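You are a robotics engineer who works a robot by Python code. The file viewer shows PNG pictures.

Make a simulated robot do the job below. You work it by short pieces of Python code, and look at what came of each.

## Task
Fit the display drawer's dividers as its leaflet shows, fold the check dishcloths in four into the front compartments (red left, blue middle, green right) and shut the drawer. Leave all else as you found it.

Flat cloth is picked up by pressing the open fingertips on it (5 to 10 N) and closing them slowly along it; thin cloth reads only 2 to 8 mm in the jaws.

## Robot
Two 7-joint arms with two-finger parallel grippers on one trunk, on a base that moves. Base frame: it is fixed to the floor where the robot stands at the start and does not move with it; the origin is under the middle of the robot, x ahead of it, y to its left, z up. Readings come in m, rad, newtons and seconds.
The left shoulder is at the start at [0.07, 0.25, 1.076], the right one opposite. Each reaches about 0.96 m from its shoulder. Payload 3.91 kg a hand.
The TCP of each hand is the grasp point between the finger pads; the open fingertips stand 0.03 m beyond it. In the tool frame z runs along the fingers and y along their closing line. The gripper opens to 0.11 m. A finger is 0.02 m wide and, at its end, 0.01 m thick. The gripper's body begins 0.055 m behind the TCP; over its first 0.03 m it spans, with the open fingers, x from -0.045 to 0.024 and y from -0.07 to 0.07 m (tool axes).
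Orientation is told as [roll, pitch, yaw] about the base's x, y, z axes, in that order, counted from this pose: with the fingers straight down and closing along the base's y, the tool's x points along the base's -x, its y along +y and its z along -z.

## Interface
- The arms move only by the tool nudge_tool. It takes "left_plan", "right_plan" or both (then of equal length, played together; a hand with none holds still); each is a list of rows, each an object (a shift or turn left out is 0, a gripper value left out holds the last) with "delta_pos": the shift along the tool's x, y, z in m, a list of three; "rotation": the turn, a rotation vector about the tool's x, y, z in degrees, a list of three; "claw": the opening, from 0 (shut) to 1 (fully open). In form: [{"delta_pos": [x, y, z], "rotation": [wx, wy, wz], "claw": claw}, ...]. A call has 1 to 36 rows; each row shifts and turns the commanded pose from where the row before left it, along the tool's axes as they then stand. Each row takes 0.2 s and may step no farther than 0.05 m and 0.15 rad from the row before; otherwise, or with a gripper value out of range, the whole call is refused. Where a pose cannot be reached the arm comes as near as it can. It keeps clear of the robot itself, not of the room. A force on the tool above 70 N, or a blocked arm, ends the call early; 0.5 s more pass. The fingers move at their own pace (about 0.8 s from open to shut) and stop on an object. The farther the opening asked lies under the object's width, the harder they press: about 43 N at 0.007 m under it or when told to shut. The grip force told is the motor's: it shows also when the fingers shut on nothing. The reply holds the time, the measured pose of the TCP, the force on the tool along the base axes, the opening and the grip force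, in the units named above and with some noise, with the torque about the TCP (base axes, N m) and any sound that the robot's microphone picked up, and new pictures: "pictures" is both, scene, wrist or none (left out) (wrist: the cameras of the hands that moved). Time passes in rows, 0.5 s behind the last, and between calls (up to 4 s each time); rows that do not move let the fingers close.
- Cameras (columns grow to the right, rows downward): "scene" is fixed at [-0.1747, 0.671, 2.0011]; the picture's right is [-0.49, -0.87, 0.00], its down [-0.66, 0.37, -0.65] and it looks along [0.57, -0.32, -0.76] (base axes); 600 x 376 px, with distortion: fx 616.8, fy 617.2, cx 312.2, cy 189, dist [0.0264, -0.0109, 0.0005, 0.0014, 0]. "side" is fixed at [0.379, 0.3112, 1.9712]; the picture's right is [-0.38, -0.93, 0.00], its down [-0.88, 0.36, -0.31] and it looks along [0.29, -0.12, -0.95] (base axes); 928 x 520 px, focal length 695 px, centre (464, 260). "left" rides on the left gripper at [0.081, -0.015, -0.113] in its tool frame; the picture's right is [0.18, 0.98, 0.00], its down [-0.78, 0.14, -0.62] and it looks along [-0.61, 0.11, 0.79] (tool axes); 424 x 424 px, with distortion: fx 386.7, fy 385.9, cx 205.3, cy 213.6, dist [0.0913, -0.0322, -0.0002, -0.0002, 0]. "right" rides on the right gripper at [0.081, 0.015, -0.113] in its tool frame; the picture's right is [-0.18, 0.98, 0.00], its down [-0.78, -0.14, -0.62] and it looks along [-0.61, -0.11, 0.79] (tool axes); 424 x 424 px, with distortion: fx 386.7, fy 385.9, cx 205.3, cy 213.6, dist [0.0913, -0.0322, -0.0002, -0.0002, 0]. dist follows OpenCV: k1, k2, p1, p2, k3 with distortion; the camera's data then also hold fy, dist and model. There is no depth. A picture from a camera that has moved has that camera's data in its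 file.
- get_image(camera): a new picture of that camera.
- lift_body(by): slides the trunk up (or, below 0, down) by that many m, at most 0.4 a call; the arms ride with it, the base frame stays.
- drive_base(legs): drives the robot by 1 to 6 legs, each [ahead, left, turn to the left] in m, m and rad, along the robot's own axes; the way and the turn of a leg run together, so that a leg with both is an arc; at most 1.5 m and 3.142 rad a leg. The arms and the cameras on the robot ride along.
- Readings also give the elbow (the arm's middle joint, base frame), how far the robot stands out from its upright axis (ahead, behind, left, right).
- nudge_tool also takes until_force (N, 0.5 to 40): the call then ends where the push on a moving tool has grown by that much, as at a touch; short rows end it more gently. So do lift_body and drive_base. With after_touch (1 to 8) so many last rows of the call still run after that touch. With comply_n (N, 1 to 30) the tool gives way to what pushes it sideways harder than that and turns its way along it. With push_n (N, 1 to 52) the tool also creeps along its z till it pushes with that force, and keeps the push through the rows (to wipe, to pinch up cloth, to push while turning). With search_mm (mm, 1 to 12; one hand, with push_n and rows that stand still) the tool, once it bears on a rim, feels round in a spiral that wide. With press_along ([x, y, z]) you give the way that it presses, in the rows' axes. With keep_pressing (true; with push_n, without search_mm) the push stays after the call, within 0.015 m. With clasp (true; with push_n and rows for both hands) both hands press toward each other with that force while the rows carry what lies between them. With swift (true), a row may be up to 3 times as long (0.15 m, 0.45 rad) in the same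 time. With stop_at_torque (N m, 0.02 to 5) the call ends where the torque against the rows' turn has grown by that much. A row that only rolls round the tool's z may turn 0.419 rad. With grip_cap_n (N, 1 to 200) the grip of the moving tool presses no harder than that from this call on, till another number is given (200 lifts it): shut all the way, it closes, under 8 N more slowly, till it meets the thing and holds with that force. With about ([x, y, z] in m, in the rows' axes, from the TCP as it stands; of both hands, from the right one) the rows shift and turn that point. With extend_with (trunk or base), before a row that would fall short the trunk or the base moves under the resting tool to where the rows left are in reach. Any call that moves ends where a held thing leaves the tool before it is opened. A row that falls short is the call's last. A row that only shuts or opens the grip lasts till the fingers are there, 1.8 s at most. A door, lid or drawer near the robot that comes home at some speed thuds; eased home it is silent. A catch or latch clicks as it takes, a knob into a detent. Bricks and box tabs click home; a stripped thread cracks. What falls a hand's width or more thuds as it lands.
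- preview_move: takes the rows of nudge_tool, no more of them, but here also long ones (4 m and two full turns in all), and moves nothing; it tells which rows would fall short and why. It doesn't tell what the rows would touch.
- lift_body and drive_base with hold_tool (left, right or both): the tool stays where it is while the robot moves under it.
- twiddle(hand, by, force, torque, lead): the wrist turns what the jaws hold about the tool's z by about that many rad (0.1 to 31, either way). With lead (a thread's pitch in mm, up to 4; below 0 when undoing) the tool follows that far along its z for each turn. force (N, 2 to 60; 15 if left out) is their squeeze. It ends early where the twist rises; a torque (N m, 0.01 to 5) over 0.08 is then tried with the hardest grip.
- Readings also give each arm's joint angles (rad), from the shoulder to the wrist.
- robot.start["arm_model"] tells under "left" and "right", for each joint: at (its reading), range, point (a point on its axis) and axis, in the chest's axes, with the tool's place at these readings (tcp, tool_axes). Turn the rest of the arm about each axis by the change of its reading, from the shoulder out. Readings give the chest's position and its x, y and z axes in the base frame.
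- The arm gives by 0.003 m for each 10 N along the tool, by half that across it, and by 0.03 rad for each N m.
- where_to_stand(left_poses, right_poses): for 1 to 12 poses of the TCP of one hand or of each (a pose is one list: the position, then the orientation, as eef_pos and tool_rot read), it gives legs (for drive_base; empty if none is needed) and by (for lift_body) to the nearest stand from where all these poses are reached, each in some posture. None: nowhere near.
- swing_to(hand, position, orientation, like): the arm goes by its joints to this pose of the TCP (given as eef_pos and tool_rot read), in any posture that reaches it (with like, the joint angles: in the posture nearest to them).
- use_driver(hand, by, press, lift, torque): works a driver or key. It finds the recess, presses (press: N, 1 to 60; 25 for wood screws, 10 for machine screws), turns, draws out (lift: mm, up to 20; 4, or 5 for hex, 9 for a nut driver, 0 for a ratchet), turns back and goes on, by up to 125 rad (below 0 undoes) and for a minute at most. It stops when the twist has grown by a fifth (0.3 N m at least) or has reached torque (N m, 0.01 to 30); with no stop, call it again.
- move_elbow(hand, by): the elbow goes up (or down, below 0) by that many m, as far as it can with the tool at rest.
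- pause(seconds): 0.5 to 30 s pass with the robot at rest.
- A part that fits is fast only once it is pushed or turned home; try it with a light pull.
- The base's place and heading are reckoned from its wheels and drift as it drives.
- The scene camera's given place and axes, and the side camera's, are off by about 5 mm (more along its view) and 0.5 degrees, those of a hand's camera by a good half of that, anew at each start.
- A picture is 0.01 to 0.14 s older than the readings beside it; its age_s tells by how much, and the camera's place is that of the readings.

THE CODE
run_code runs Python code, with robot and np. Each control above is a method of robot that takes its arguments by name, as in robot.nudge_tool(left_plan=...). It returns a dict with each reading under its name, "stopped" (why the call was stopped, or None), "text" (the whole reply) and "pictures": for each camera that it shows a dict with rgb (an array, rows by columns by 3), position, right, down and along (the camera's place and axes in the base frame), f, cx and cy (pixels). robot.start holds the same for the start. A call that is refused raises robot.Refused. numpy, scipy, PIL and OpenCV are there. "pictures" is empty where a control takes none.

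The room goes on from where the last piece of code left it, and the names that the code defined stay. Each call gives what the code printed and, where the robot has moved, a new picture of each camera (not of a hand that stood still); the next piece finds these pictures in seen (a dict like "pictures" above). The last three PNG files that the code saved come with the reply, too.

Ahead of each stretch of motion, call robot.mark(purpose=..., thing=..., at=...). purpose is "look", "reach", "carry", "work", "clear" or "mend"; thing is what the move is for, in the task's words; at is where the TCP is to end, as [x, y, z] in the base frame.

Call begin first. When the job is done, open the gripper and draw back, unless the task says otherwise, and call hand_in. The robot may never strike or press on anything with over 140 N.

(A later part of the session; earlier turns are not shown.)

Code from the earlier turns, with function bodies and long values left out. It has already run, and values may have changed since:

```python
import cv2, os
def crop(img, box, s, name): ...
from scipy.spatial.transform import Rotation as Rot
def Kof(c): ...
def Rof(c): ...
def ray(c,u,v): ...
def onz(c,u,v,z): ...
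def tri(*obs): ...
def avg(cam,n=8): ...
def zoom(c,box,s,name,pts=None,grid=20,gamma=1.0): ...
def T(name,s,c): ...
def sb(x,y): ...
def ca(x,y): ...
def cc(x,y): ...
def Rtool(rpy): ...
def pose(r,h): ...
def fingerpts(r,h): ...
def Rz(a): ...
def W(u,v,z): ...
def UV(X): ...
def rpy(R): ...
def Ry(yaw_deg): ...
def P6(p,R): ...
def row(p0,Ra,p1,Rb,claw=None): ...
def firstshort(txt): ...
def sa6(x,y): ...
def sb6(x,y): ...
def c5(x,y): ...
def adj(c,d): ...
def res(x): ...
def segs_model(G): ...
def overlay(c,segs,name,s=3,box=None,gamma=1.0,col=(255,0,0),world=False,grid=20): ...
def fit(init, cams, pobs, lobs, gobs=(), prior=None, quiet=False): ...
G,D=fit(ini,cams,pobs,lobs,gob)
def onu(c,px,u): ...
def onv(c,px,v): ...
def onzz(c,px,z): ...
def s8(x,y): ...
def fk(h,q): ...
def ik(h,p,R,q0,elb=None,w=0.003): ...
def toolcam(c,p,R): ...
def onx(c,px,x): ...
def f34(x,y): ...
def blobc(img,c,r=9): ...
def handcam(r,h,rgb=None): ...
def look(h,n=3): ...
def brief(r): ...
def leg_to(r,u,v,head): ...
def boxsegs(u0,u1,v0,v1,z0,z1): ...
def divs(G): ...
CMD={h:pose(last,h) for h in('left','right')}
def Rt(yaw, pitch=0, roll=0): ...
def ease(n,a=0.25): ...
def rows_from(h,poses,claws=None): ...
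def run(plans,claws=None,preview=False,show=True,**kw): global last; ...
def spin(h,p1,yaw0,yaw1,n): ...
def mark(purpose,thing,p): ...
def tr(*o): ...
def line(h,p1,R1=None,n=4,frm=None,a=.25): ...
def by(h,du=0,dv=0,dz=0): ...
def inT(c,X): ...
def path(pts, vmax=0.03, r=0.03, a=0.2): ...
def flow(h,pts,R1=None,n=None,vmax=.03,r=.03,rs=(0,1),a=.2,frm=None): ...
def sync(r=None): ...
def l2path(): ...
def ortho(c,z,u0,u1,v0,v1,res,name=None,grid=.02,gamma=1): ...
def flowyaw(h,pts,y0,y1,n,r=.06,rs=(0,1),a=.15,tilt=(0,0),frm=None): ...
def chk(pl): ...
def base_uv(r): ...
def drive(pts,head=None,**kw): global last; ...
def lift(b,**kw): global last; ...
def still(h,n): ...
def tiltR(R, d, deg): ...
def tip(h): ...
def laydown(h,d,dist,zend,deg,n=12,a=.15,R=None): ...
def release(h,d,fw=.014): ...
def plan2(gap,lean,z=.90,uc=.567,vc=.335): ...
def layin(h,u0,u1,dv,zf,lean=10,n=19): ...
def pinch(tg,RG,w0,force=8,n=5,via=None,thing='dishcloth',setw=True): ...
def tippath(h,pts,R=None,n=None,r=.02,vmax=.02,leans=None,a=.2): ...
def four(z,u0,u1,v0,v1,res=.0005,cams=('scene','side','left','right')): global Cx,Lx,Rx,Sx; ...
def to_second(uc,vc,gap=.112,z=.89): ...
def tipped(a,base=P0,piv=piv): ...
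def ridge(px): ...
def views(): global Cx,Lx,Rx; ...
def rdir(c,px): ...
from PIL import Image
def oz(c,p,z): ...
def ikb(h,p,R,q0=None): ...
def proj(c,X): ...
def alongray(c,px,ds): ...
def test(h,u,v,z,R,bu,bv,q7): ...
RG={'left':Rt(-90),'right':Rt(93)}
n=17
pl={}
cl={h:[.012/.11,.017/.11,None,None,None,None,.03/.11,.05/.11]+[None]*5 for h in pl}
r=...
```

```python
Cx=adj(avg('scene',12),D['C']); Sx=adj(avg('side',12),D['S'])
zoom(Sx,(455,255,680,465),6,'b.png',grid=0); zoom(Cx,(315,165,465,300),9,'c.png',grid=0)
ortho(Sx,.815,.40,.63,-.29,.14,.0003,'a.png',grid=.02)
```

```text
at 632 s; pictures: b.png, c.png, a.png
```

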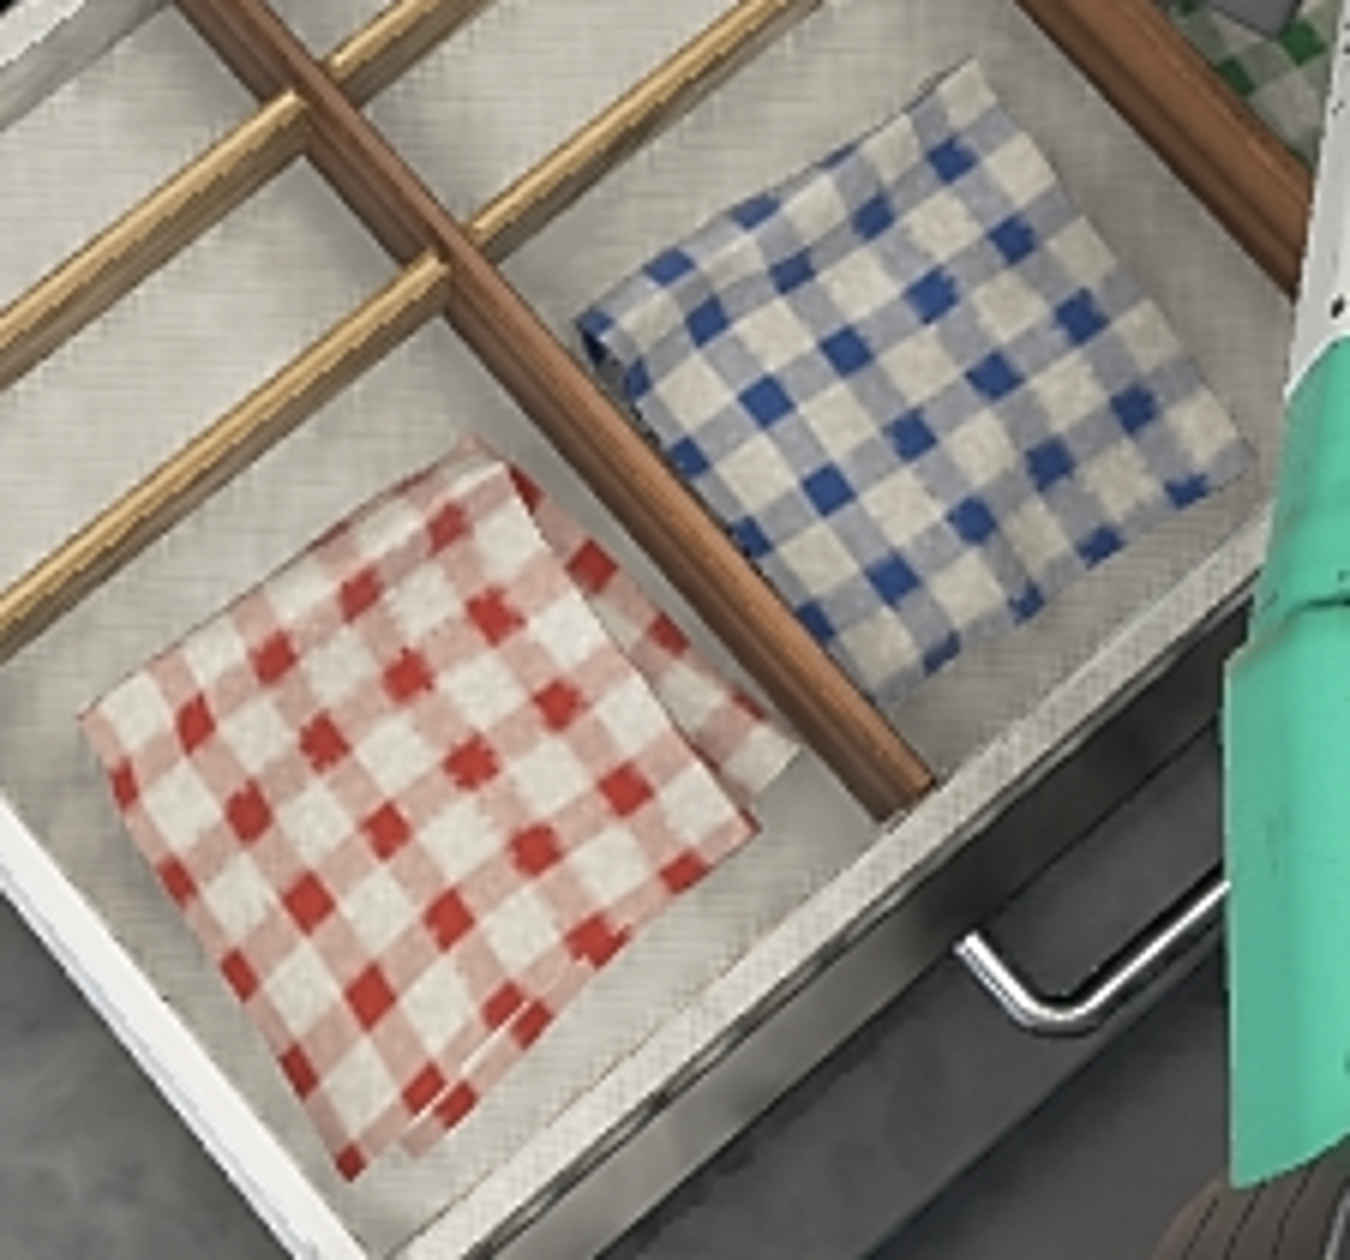

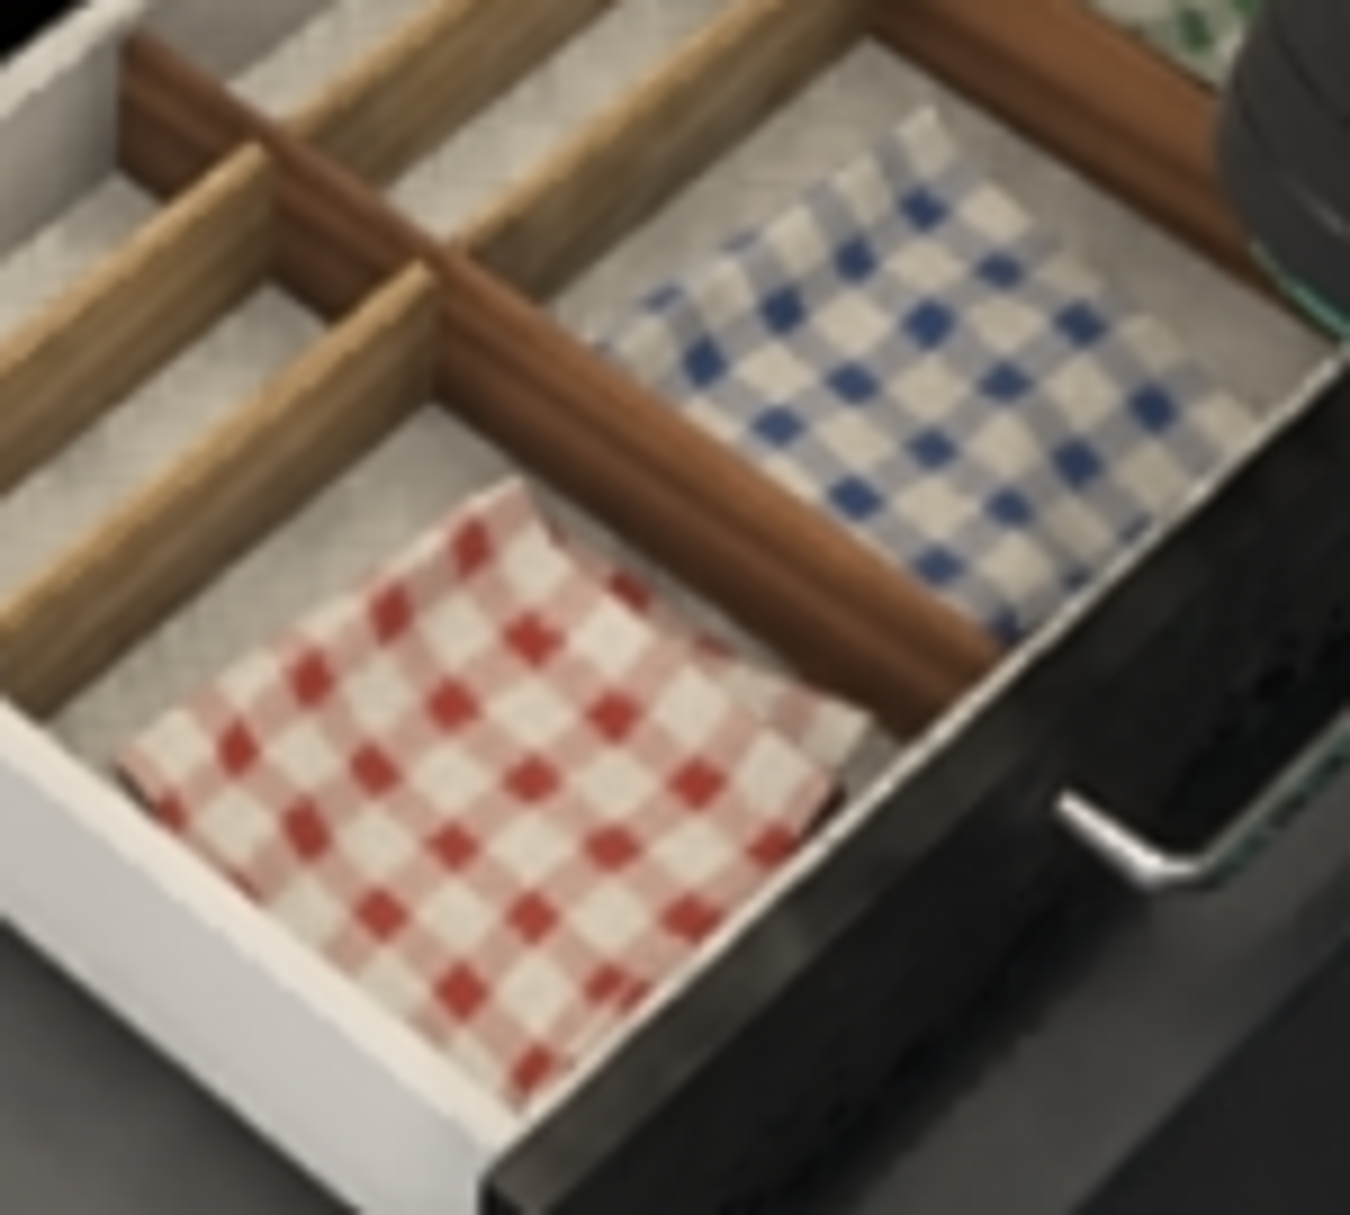

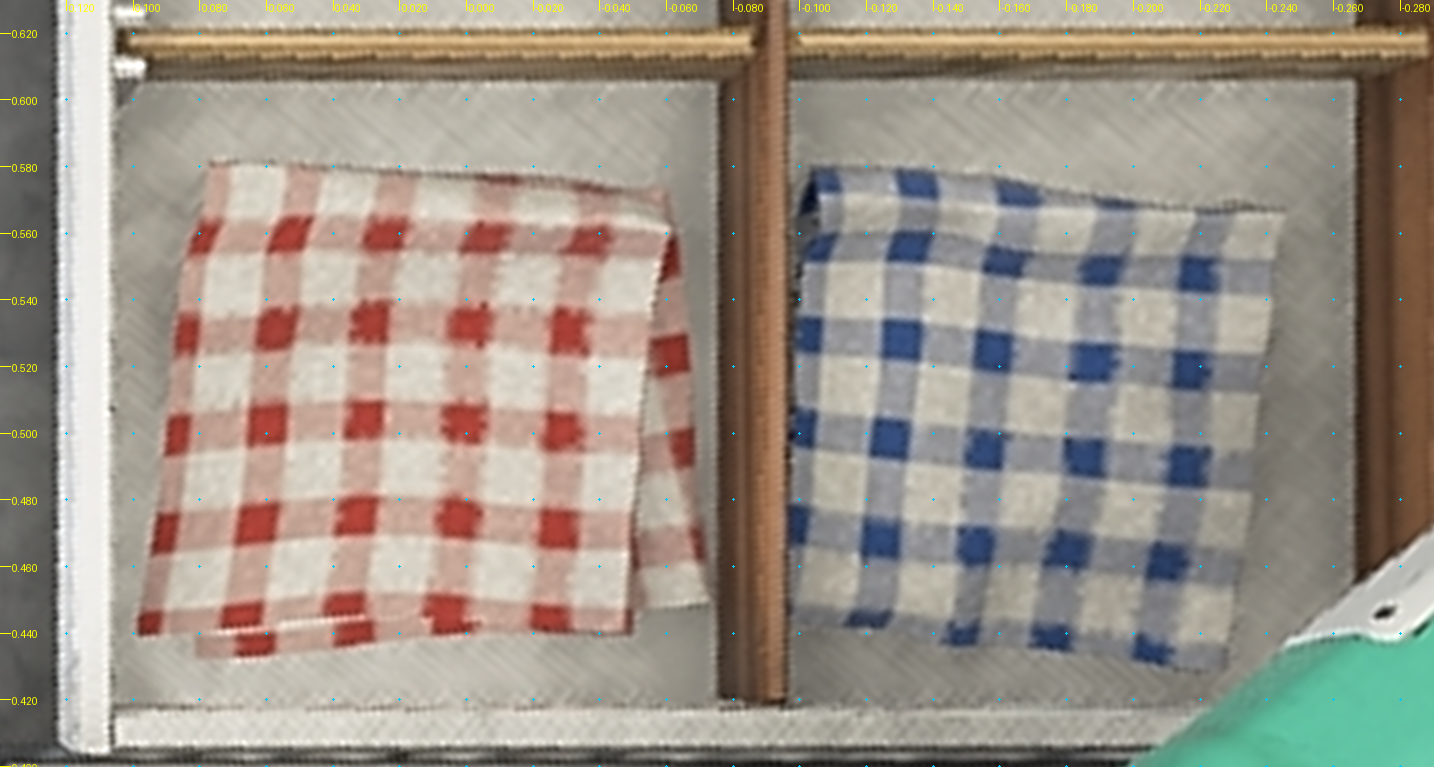

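```python
from scipy import ndimage as ndi
def blobs(c,box,col):
    im=c['rgb'][box[1]:box[3],box[0]:box[2]].astype(float); im=cv2.resize(im,None,fx=6,fy=6,interpolation=cv2.INTER_CUBIC)
    s=im.sum(2)+1
    m=(im[...,2]-im[...,0])/s if col=='b' else (im[...,0]-im[...,2]*.5-im[...,1]*.5)/s
    th=.6*np.percentile(m,99.5) if col=='b' else .72*np.percentile(m,99.5)
    lab,n=ndi.label(m>th); out=[]
    for i in range(1,n+1):
        k=lab==i
        if 150<k.sum()<4000:
            y,x=ndi.center_of_mass((m-th)*k); out.append(((x+.5)/6-.5+box[0],(y+.5)/6-.5+box[1]))
    return out
for col,bs,bc in(('b',(548,260,670,375),(378,172,460,240)),('r',(465,325,592,455),(325,215,415,292))):
    A_=blobs(Sx,bs,col); B_=blobs(Cx,bc,col); res=[]
    for b_ in B_:
        cand=[(tr((Sx,a),(Cx,b_))) for a in A_]
        cand=[(X,e[0]) for X,e in cand if .80<X[2]<.86]
        if cand:
            X,e=min(cand,key=lambda t:t[1]+.05*abs(t[0][2]-.82))
            if e<.002: res.append(X)
    res.sort(key=lambda X:(-round(X[0]/.03+.3),-X[1])); print(col)
    for X in res: print('  ',X)
```

```text
b
   [ 0.5541 -0.129   0.8286]
   [ 0.5488 -0.1554  0.833 ]
   [ 0.5469 -0.1851  0.8311]
   [ 0.546  -0.2136  0.8299]
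   [ 0.5271 -0.1277  0.826 ]
   [ 0.5237 -0.156   0.8229]
   [ 0.5202 -0.1845  0.8272]
   [ 0.5179 -0.2125  0.8283]
   [ 0.4977 -0.1248  0.8237]
   [ 0.4939 -0.1538  0.8225]
   [ 0.4918 -0.1812  0.8288]
   [ 0.4891 -0.2103  0.8306]
   [ 0.4674 -0.1218  0.8246]
   [ 0.4658 -0.1501  0.8259]
   [ 0.4641 -0.1789  0.8205]
   [ 0.4605 -0.2075  0.8218]
r
   [0.5578 0.0542 0.8266]
   [0.5575 0.0262 0.83  ]
   [ 0.5567 -0.0034  0.8315]
   [ 0.555  -0.033   0.8341]
   [0.5302 0.0578 0.8215]
   [0.5328 0.0284 0.8168]
   [ 0.5321 -0.0009  0.8171]
   [ 0.53   -0.0294  0.8203]
   [ 0.5232 -0.0616  0.8185]
   [0.5024 0.0594 0.8152]
   [0.5039 0.0298 0.8133]
   [0.5029 0.0002 0.8135]
   [ 0.5002 -0.0284  0.8165]
   [0.4724 0.0627 0.8153]
   [0.4748 0.0323 0.8142]
   [0.4741 0.0021 0.8144]
   [ 0.4706 -0.0272  0.8166]
   [0.4449 0.0671 0.8157]
   [0.4479 0.036  0.8167]
   [0.4451 0.0055 0.8159]
   [ 0.4438 -0.0246  0.8183]
at 632 s; pictures: none, as the robot has not moved
```

```python
sync(); n=12
RP=tiltR(Rt(-90),(-1,0),38)
pl={'left':flow('left',[W(.50,-.10,1.01),W(.42,-.07,1.0)],Rt(-90),n=n,r=.06),'right':flow('right',[W(.52,-.33,1.0),W(.505,-.255,.945)],Rt(95),n=n,r=.05)}
chk(pl); r=run(pl,preview=True)
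if 'every row is in reach' in r['text']:
    mark('look','blue dishcloth',pl['right'][-1][0])
    r=run(pl,{'right':[.1/.11]*n})
    Lq=look('left',8); Rq=look('right',8)
    im=np.hstack([Lq['rgb'],Rq['rgb']])
    Image.fromarray(im).resize((1696,848),Image.LANCZOS).save('lr.png')
```

```text
left 12 max step 0.0252 0.02 (8.59)
right 12 max step 0.021 0.23 (8.59)
every row is in reach
t 634.5 stopped None
left uvz [ 0.4205 -0.0698  1.    ] rpy [  0.29   0.   -90.01] F [ 0.5 -0.2  0.8] T [0.   0.05 0.  ] w 0.0506 g 0.1 q [ 1.83  1.27 -1.9   1.97  1.6  -1.46 -0.88]
right uvz [ 0.5053 -0.2549  0.9447] rpy [-0.4   0.23 95.11] F [-0.  -0.7 -0.5] T [ 0.09 -0.01  0.  ] w 0.0995 g 0.0 q [ 1.49 -0.29 -1.64  0.95 -1.62  1.48  2.72]
{"left joints allow a turn about the tool's z of": [2.094, -3.84], "right joints allow a turn about the tool's z of": [0.175, -5.585]}
at 635 s; pictures: scene, right, left, side, lr.png
```

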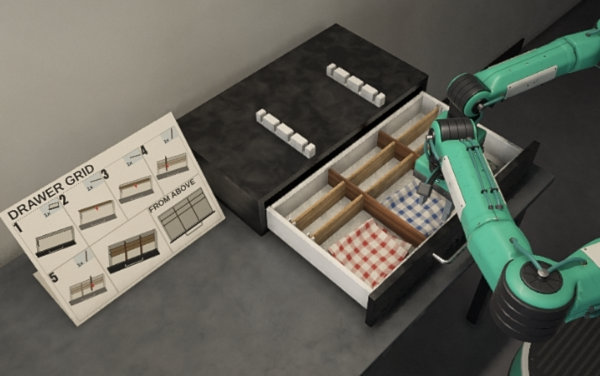

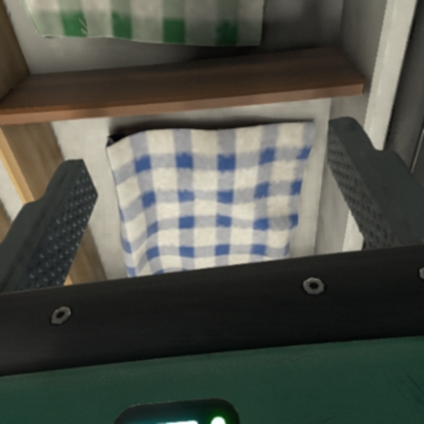

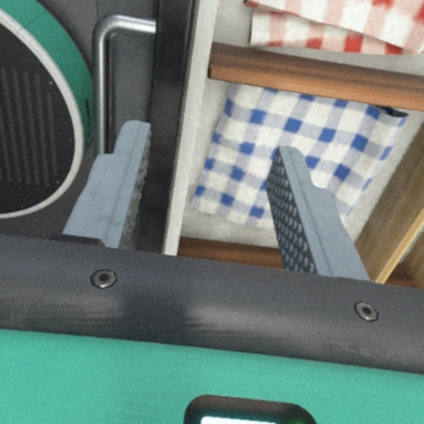

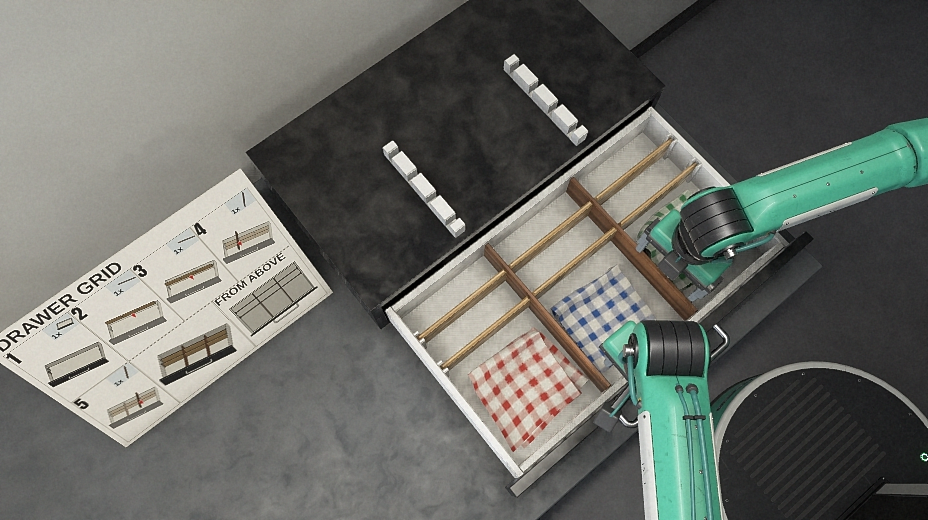

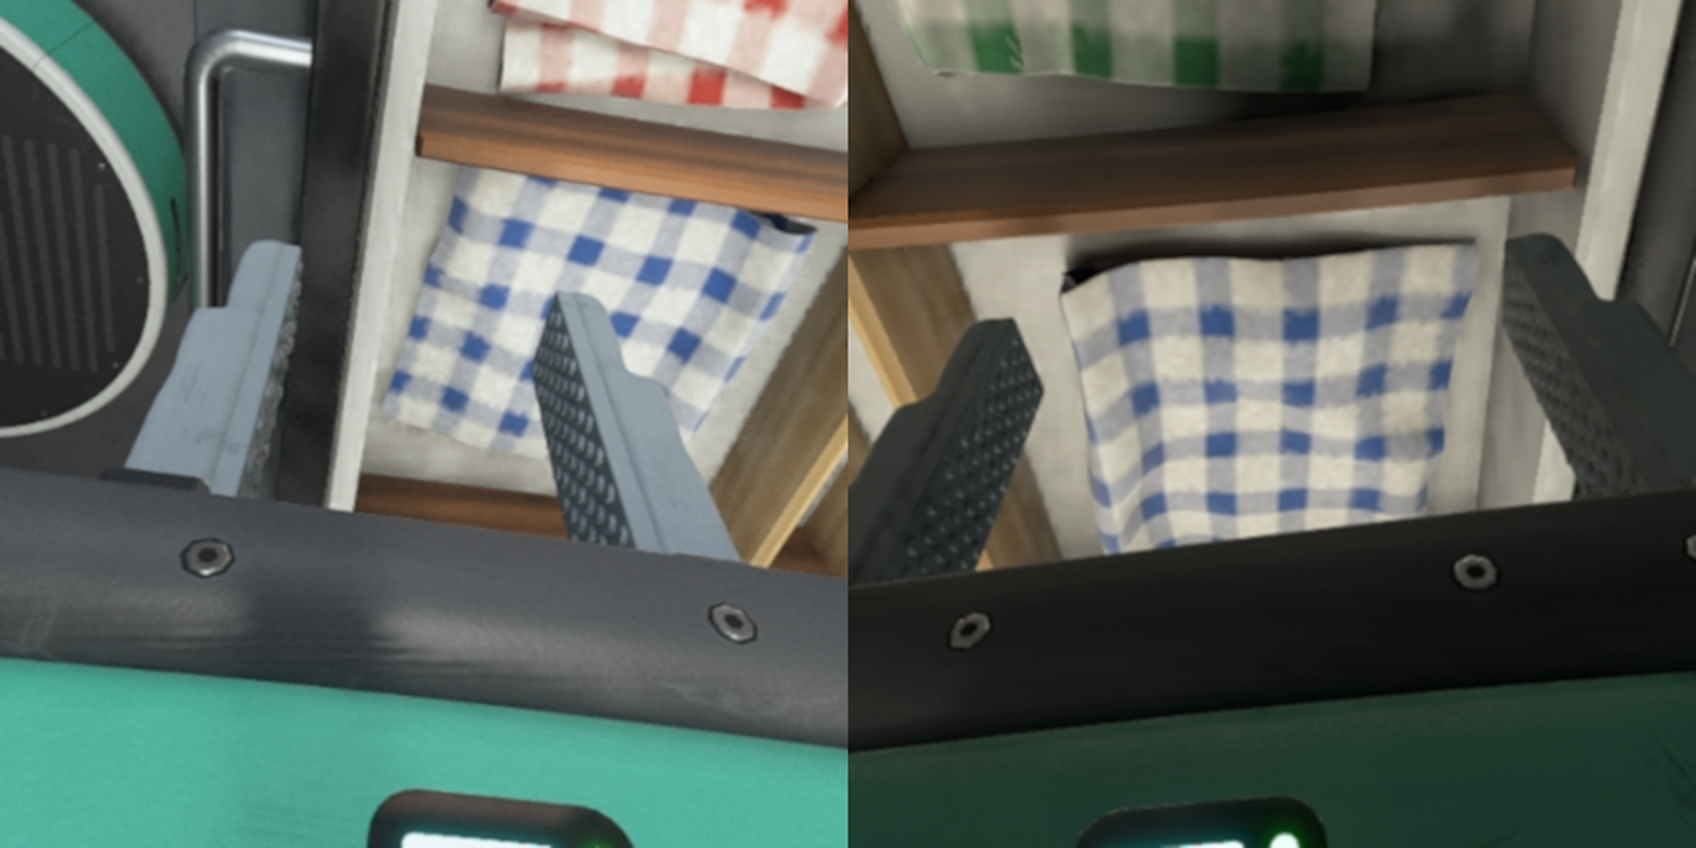

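```python
Rq=look('right',16); Lq=look('left',10)
zoom(Rq,(95,100,330,190),7,'z.png',gamma=.45,grid=20)
zoom(Lq,(215,70,420,135),8,'b.png',gamma=.5,grid=20)
A_=blobs(Sx,(548,260,670,375),'b'); B_=blobs(Rq,(105,125,320,275),'b') 
def blobs2(c,box):
    im=c['rgb'][box[1]:box[3],box[0]:box[2]].astype(float); s=im.sum(2)+1; m=(im[...,2]-im[...,0])/s
    th=.6*np.percentile(m,99.5); lab,n=ndi.label(m>th); out=[]
    for i in range(1,n+1):
        k=lab==i
        if 25<k.sum()<600: y,x=ndi.center_of_mass(k); out.append((x+box[0],y+box[1]))
    return out
B_=blobs2(Rq,(105,125,320,275)); C_=blobs2(Lq,(185,80,410,240)); res=[]
for b_ in B_:
    cand=[tr((Lq,a),(Rq,b_)) for a in C_]; cand=[(X,e[0]) for X,e in cand if .80<X[2]<.85 and e[0]<.004]
    if cand: res.append(min(cand,key=lambda t:abs(t[0][2]-.82)))
res.sort(key=lambda t:(-round(t[0][0]/.03+.3),-t[0][1]))
for X,e in res: print(X,e)
print('floor corner',tr((Lq,(208.5,76)),(Lq,(208.5,76))) if False else '')
print('divider top end',tr((Lq,(183,240)),(Rq,(363,86))) )
```

```text
[ 0.5584 -0.119   0.822 ] 0.0022
[ 0.5614 -0.1585  0.8029] 0.0017
[ 0.5303 -0.1171  0.8212] 0.0021
[ 0.5281 -0.1451  0.8173] 0.0019
[ 0.501  -0.1145  0.8187] 0.0023
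[ 0.4934 -0.2011  0.8242] 0.0021
[ 0.4704 -0.112   0.8186] 0.0019
[ 0.4687 -0.1406  0.8196] 0.0015
[ 0.4676 -0.1693  0.8144] 0.002
[ 0.4644 -0.1988  0.8149] 0.0018
[ 0.4418 -0.1385  0.8133] 0.002
[ 0.4414 -0.1669  0.8094] 0.0018
[ 0.4377 -0.1959  0.8102] 0.0018
floor corner 
divider top end (array([ 0.4217, -0.247 ,  0.8311]), [0.0073, 0.0073])
at 635 s; pictures: z.png, b.png
```

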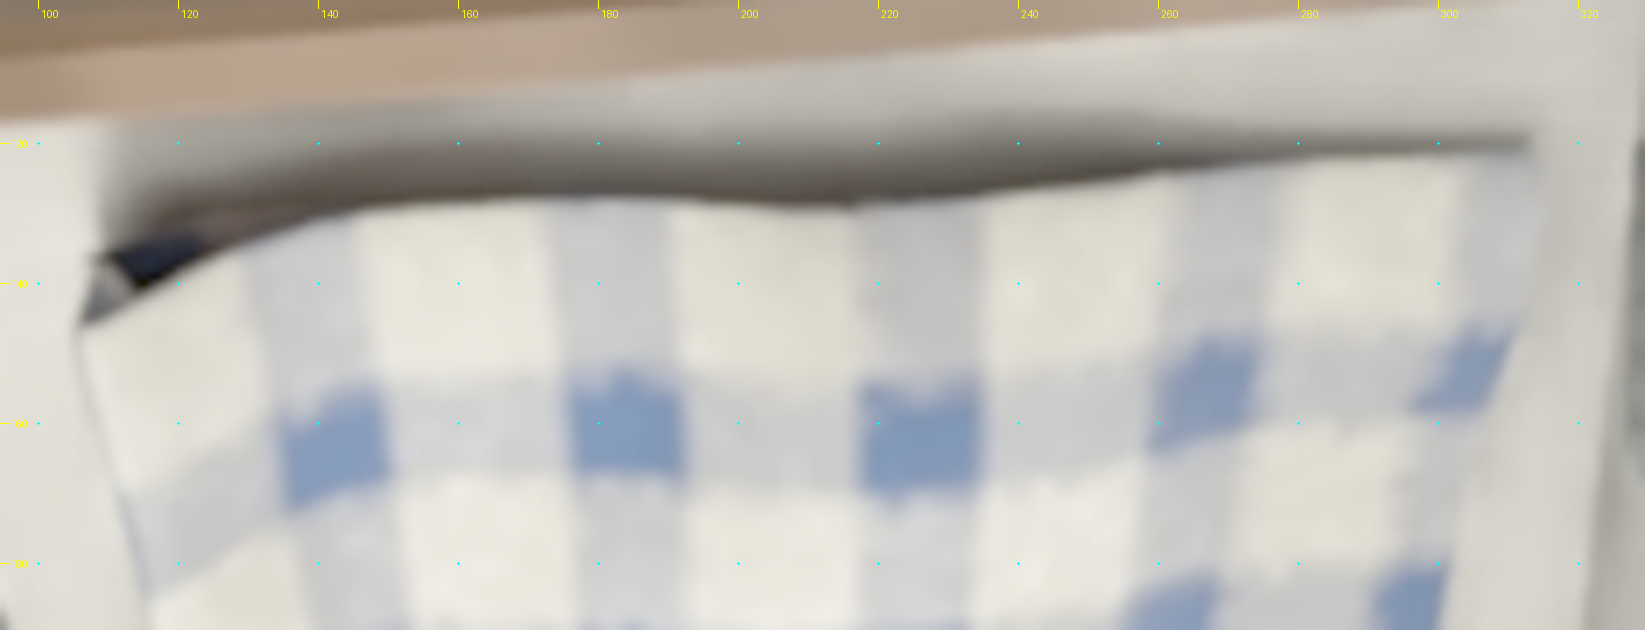

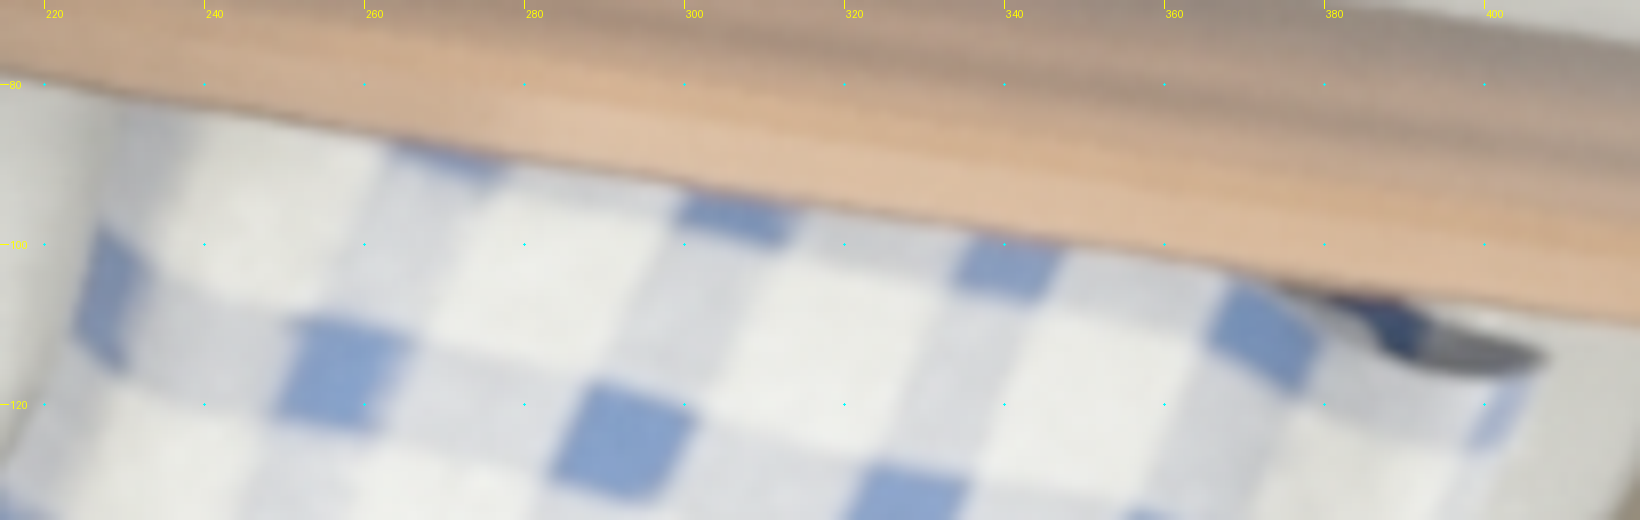

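```python
mark('mend','blue dishcloth',CMD['right'][0])
r=drive([(-.089,-.25)],hold_tool='both')
sync(); n=9
pl={'left':line('left',W(.565,-.105,.945),tiltR(Rt(-90),(-1,0),8),n=n),'right':line('right',W(.565,-.215,.945),tiltR(Rt(95),(-1,0),8),n=n)}
chk(pl); r=run(pl,preview=True)
if 'every row is in reach' in r['text']:
    mark('mend','blue dishcloth',pl['left'][-1][0])
    r=run(pl,{h:[.04/.11]*n for h in pl})
    four(.83,.50,.64,-.27,-.05,.0003)
```

```text
t 639.9 stopped None
left uvz [ 0.4206 -0.0724  1.0003] rpy [  0.23   0.11 -90.12] F [ 0.4 -0.   0.3] T [-0.03  0.03  0.  ] w 0.0506 g 0.0 q [ 1.79  0.77 -1.86  2.04  1.64 -1.38 -0.34]
right uvz [ 0.5052 -0.2576  0.9446] rpy [-0.52  0.11 95.  ] F [-0.  -0.7 -0.9] T [ 0.09 -0.01  0.  ] w 0.0995 g 0.1 q [ 1.51  0.31 -1.65  1.57 -1.64  1.47  2.75]
base [-0.0916 -0.2508] 0.11617652593111433
left 9 max step 0.0231 1.14 (8.59)
right 9 max step 0.0107 1.09 (8.59)
every row is in reach
t 642.7 stopped None
left uvz [ 0.5651 -0.105   0.9451] rpy [  8.02   0.   -90.24] F [ 0.4 -0.1  0.6] T [-0.    0.03  0.  ] w 0.0395 g 0.0 q [ 1.67  0.55 -1.88  1.6   1.52 -1.24 -0.51]
right uvz [ 0.5654 -0.215   0.9448] rpy [-7.73  0.69 94.88] F [-0.2 -0.9 -1.1] T [ 0.11 -0.05  0.02] w 0.0398 g 0.1 q [ 1.52  0.18 -1.66  1.36 -1.73  1.41  2.7 ]
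{"left joints allow a turn about the tool's z of": [2.443, -2.443], "right joints allow a turn about the tool's z of": [0.349, -2.618]}
at 643 s; pictures: scene, right, left, side, a.png
```

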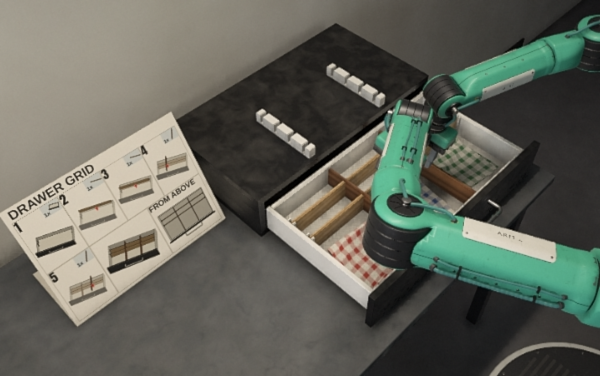

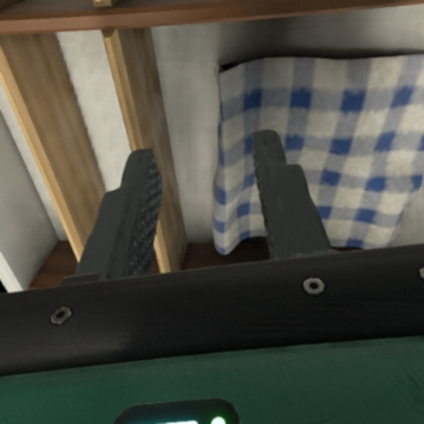

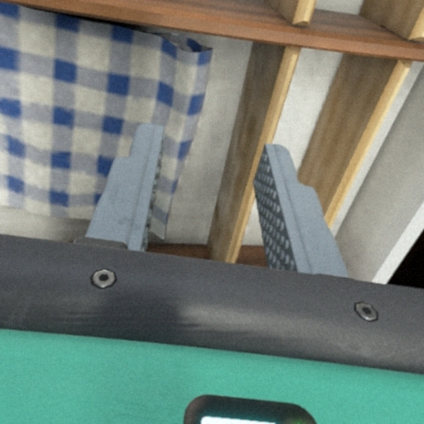

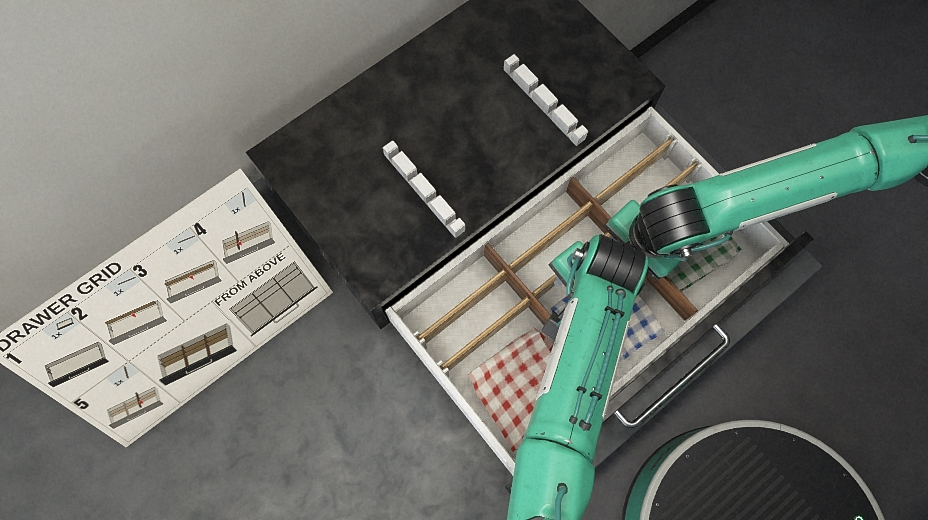

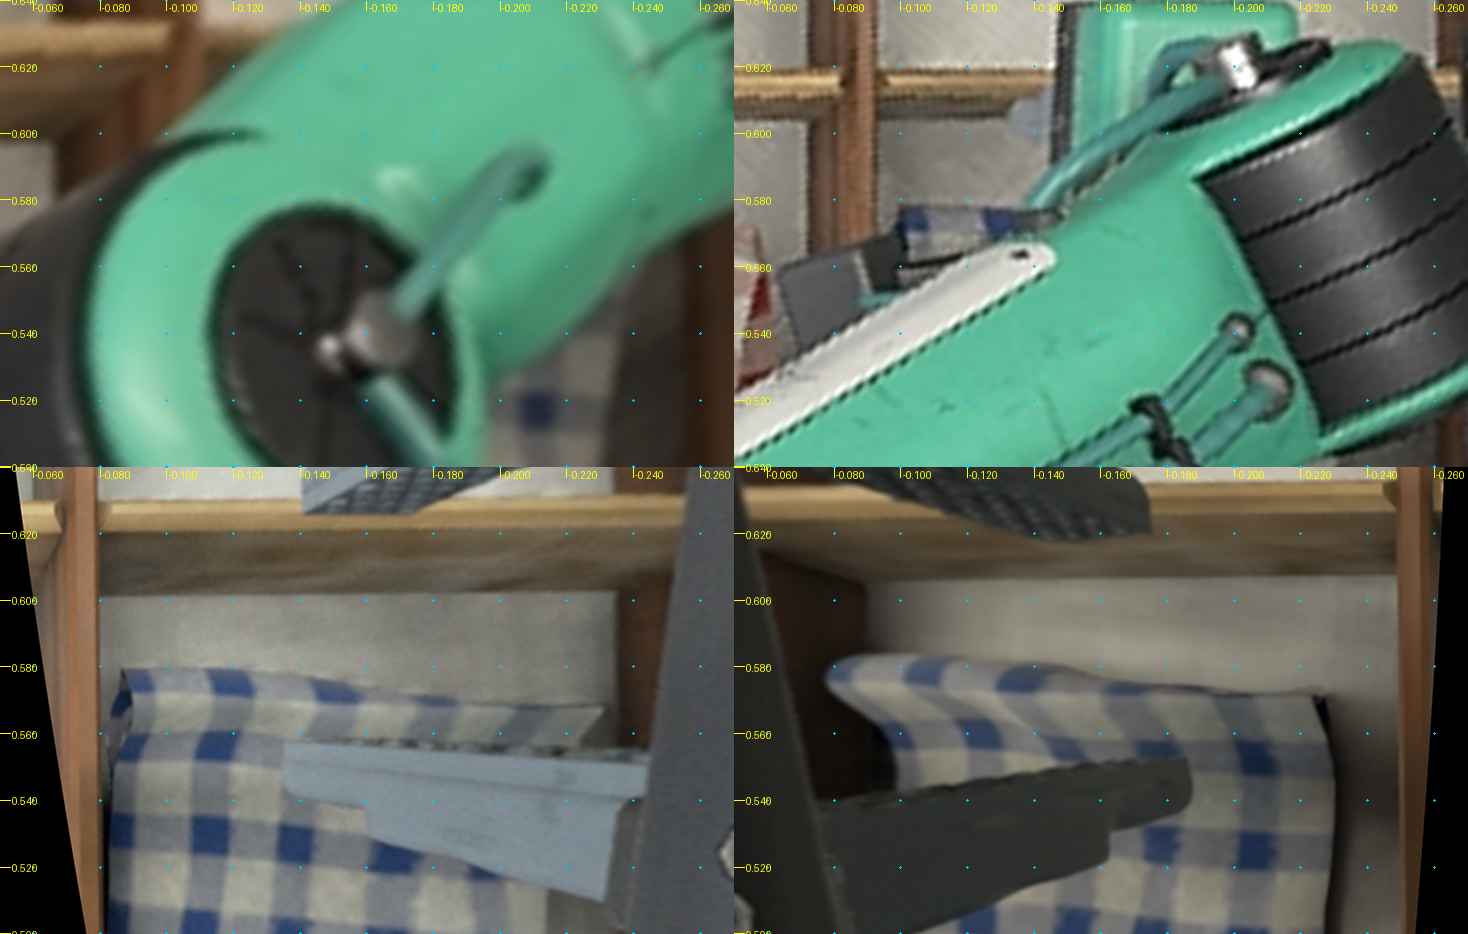

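```python
sync(); n=10
RM={'left':tiltR(Rt(-90),(-1,0),4),'right':tiltR(Rt(93),(-1,0),4)}
TM={'left':W(.569,-.104,.8165),'right':W(.566,-.209,.8185)}
pl={h:tippath(h,[TM[h]+W(-.001,0,.06),TM[h]],RM[h],n=n,r=.02) for h in RM}
chk(pl); r=run(pl,preview=True)
if 'every row is in reach' in r['text']:
    mark('mend','blue dishcloth',pl['left'][-1][0])
    r=run(pl,{h:[.031/.11]*n for h in pl})
    L=look('left',5); R_=look('right',5)
    im=np.hstack([L['rgb'],R_['rgb']])
    Image.fromarray((255*(im/255.)**.7).astype(np.uint8)).resize((1696,848),Image.LANCZOS).save('lr.png')
```

```text
left 10 max step 0.0124 0.5 (8.59)
right 10 max step 0.0121 0.53 (8.59)
every row is in reach
t 645.1 stopped None
left uvz [ 0.5661 -0.1041  0.8464] rpy [  3.9   -0.11 -89.9 ] F [0.3 0.2 1. ] T [-0.02  0.03  0.  ] w 0.0306 g 0.1 q [ 1.52  0.49 -1.93  1.47  1.5  -1.15 -0.56]
right uvz [ 0.5638 -0.2098  0.8483] rpy [-4.3   0.11 92.88] F [ 0.  -0.6 -0.6] T [ 0.09 -0.01  0.  ] w 0.0309 g 0.0 q [ 1.38  0.12 -1.72  1.23 -1.77  1.32  2.67]
{"left joints allow a turn about the tool's z of": [2.443, -2.269], "right joints allow a turn about the tool's z of": [0.349, -2.618]}
at 645 s; pictures: scene, right, left, side, lr.png
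```

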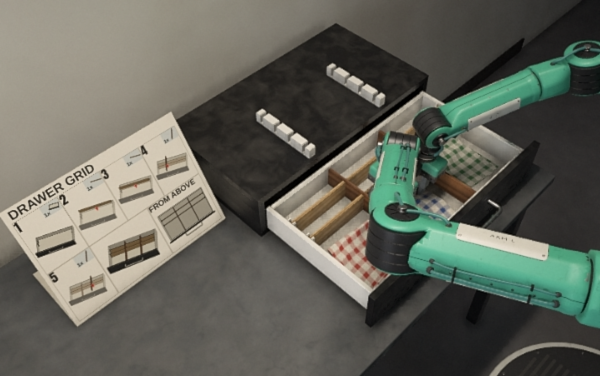

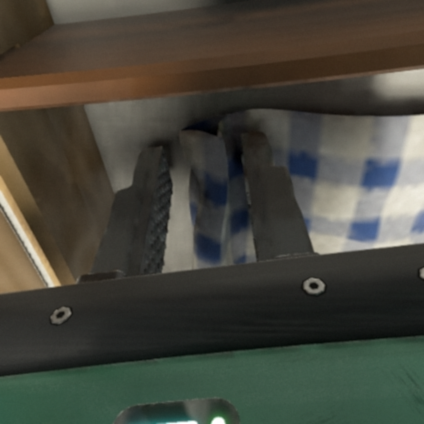

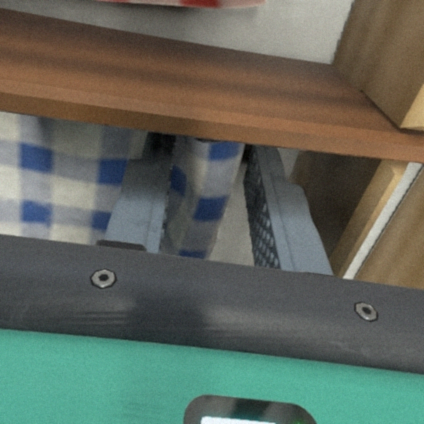

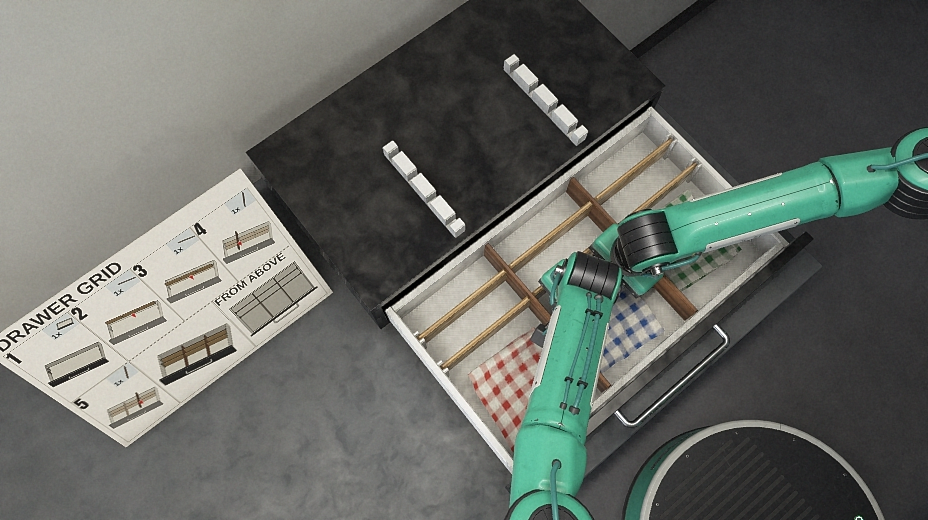

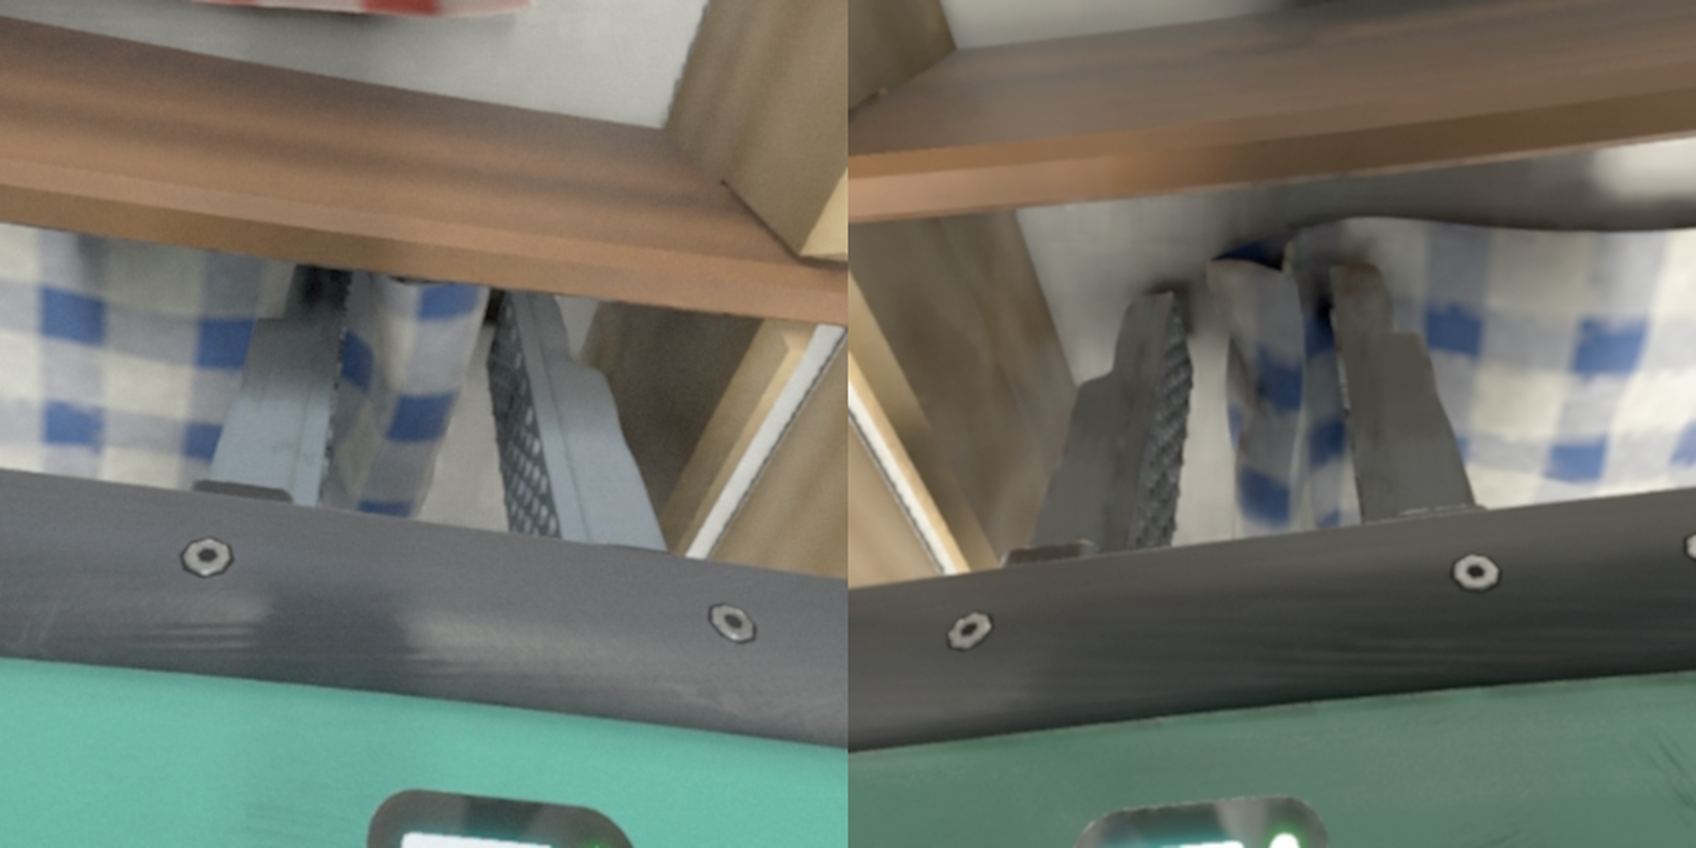

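```python
pl={h:line(h,by(h,-.003,0,0),n=5) for h in RM}
mark('mend','blue dishcloth',pl['left'][-1][0])
r=run(pl,{h:[.02/.11,.011/.11,0,0,0] for h in pl})
if min(r['left_finger_force'],r['right_finger_force'])>25:
    RG={'left':Rt(-90),'right':Rt(93)}
    pl={h:tippath(h,[W(*(UV(tip(h))+[-.006,0,.04])),W(*(UV(tip(h))+[-.05,-.003,.11])),W(.50+(.004 if h=='right' else 0),UV(tip(h))[1]-.005,1.0+(.002 if h=='right' else 0))],RG[h],n=13,r=.03) for h in RM}
    chk(pl); r=run(pl,preview=True)
    if 'every row is in reach' in r['text']:
        mark('mend','blue dishcloth',pl['left'][-1][0])
        r=run(pl,{h:[0]*13 for h in pl})
L=look('left',5); R_=look('right',5)
im=np.hstack([L['rgb'],R_['rgb']])
Image.fromarray((255*(im/255.)**.8).astype(np.uint8)).resize((1696,848),Image.LANCZOS).save('lr.png')
```

```text
t 647.7 stopped None
left uvz [ 0.5634 -0.1036  0.8468] rpy [  3.9   -0.29 -89.9 ] F [ 0.4 -1.4  1.4] T [-0.06  0.04  0.  ] w 0.0038 g 42.7 q [ 1.52  0.49 -1.93  1.48  1.5  -1.14 -0.55]
right uvz [ 0.5609 -0.2089  0.8488] rpy [-4.07  0.11 92.99] F [ 0.5  0.7 -0.1] T [ 0.14 -0.02  0.03] w 0.0037 g 43.6 q [ 1.38  0.12 -1.72  1.24 -1.77  1.32  2.68]
{"left joints allow a turn about the tool's z of": [2.443, -2.269], "right joints allow a turn about the tool's z of": [0.349, -2.618]}
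left 13 max step 0.0186 0.38 (8.59)
right 13 max step 0.0185 0.38 (8.59)
every row is in reach
t 650.8 stopped None
left uvz [ 0.4995 -0.1089  1.0294] rpy [  0.11  -0.17 -89.72] F [ 0.5 -0.2  0.5] T [-0.01  0.    0.  ] w 0.0038 g 43.1 q [ 1.79  0.61 -1.8   1.75  1.72 -1.43 -0.45]
right uvz [ 0.5037 -0.2147  1.0322] rpy [ 0.    0.   93.22] F [-0.1 -0.7 -0.9] T [ 0.11 -0.03  0.01] w 0.0037 g 43.6 q [ 1.6   0.22 -1.56  1.5  -1.54  1.59  2.81]
{"left joints allow a turn about the tool's z of": [2.443, -2.443], "right joints allow a turn about the tool's z of": [0.175, -2.618]}
at 652 s; pictures: scene, right, left, side, lr.png
```

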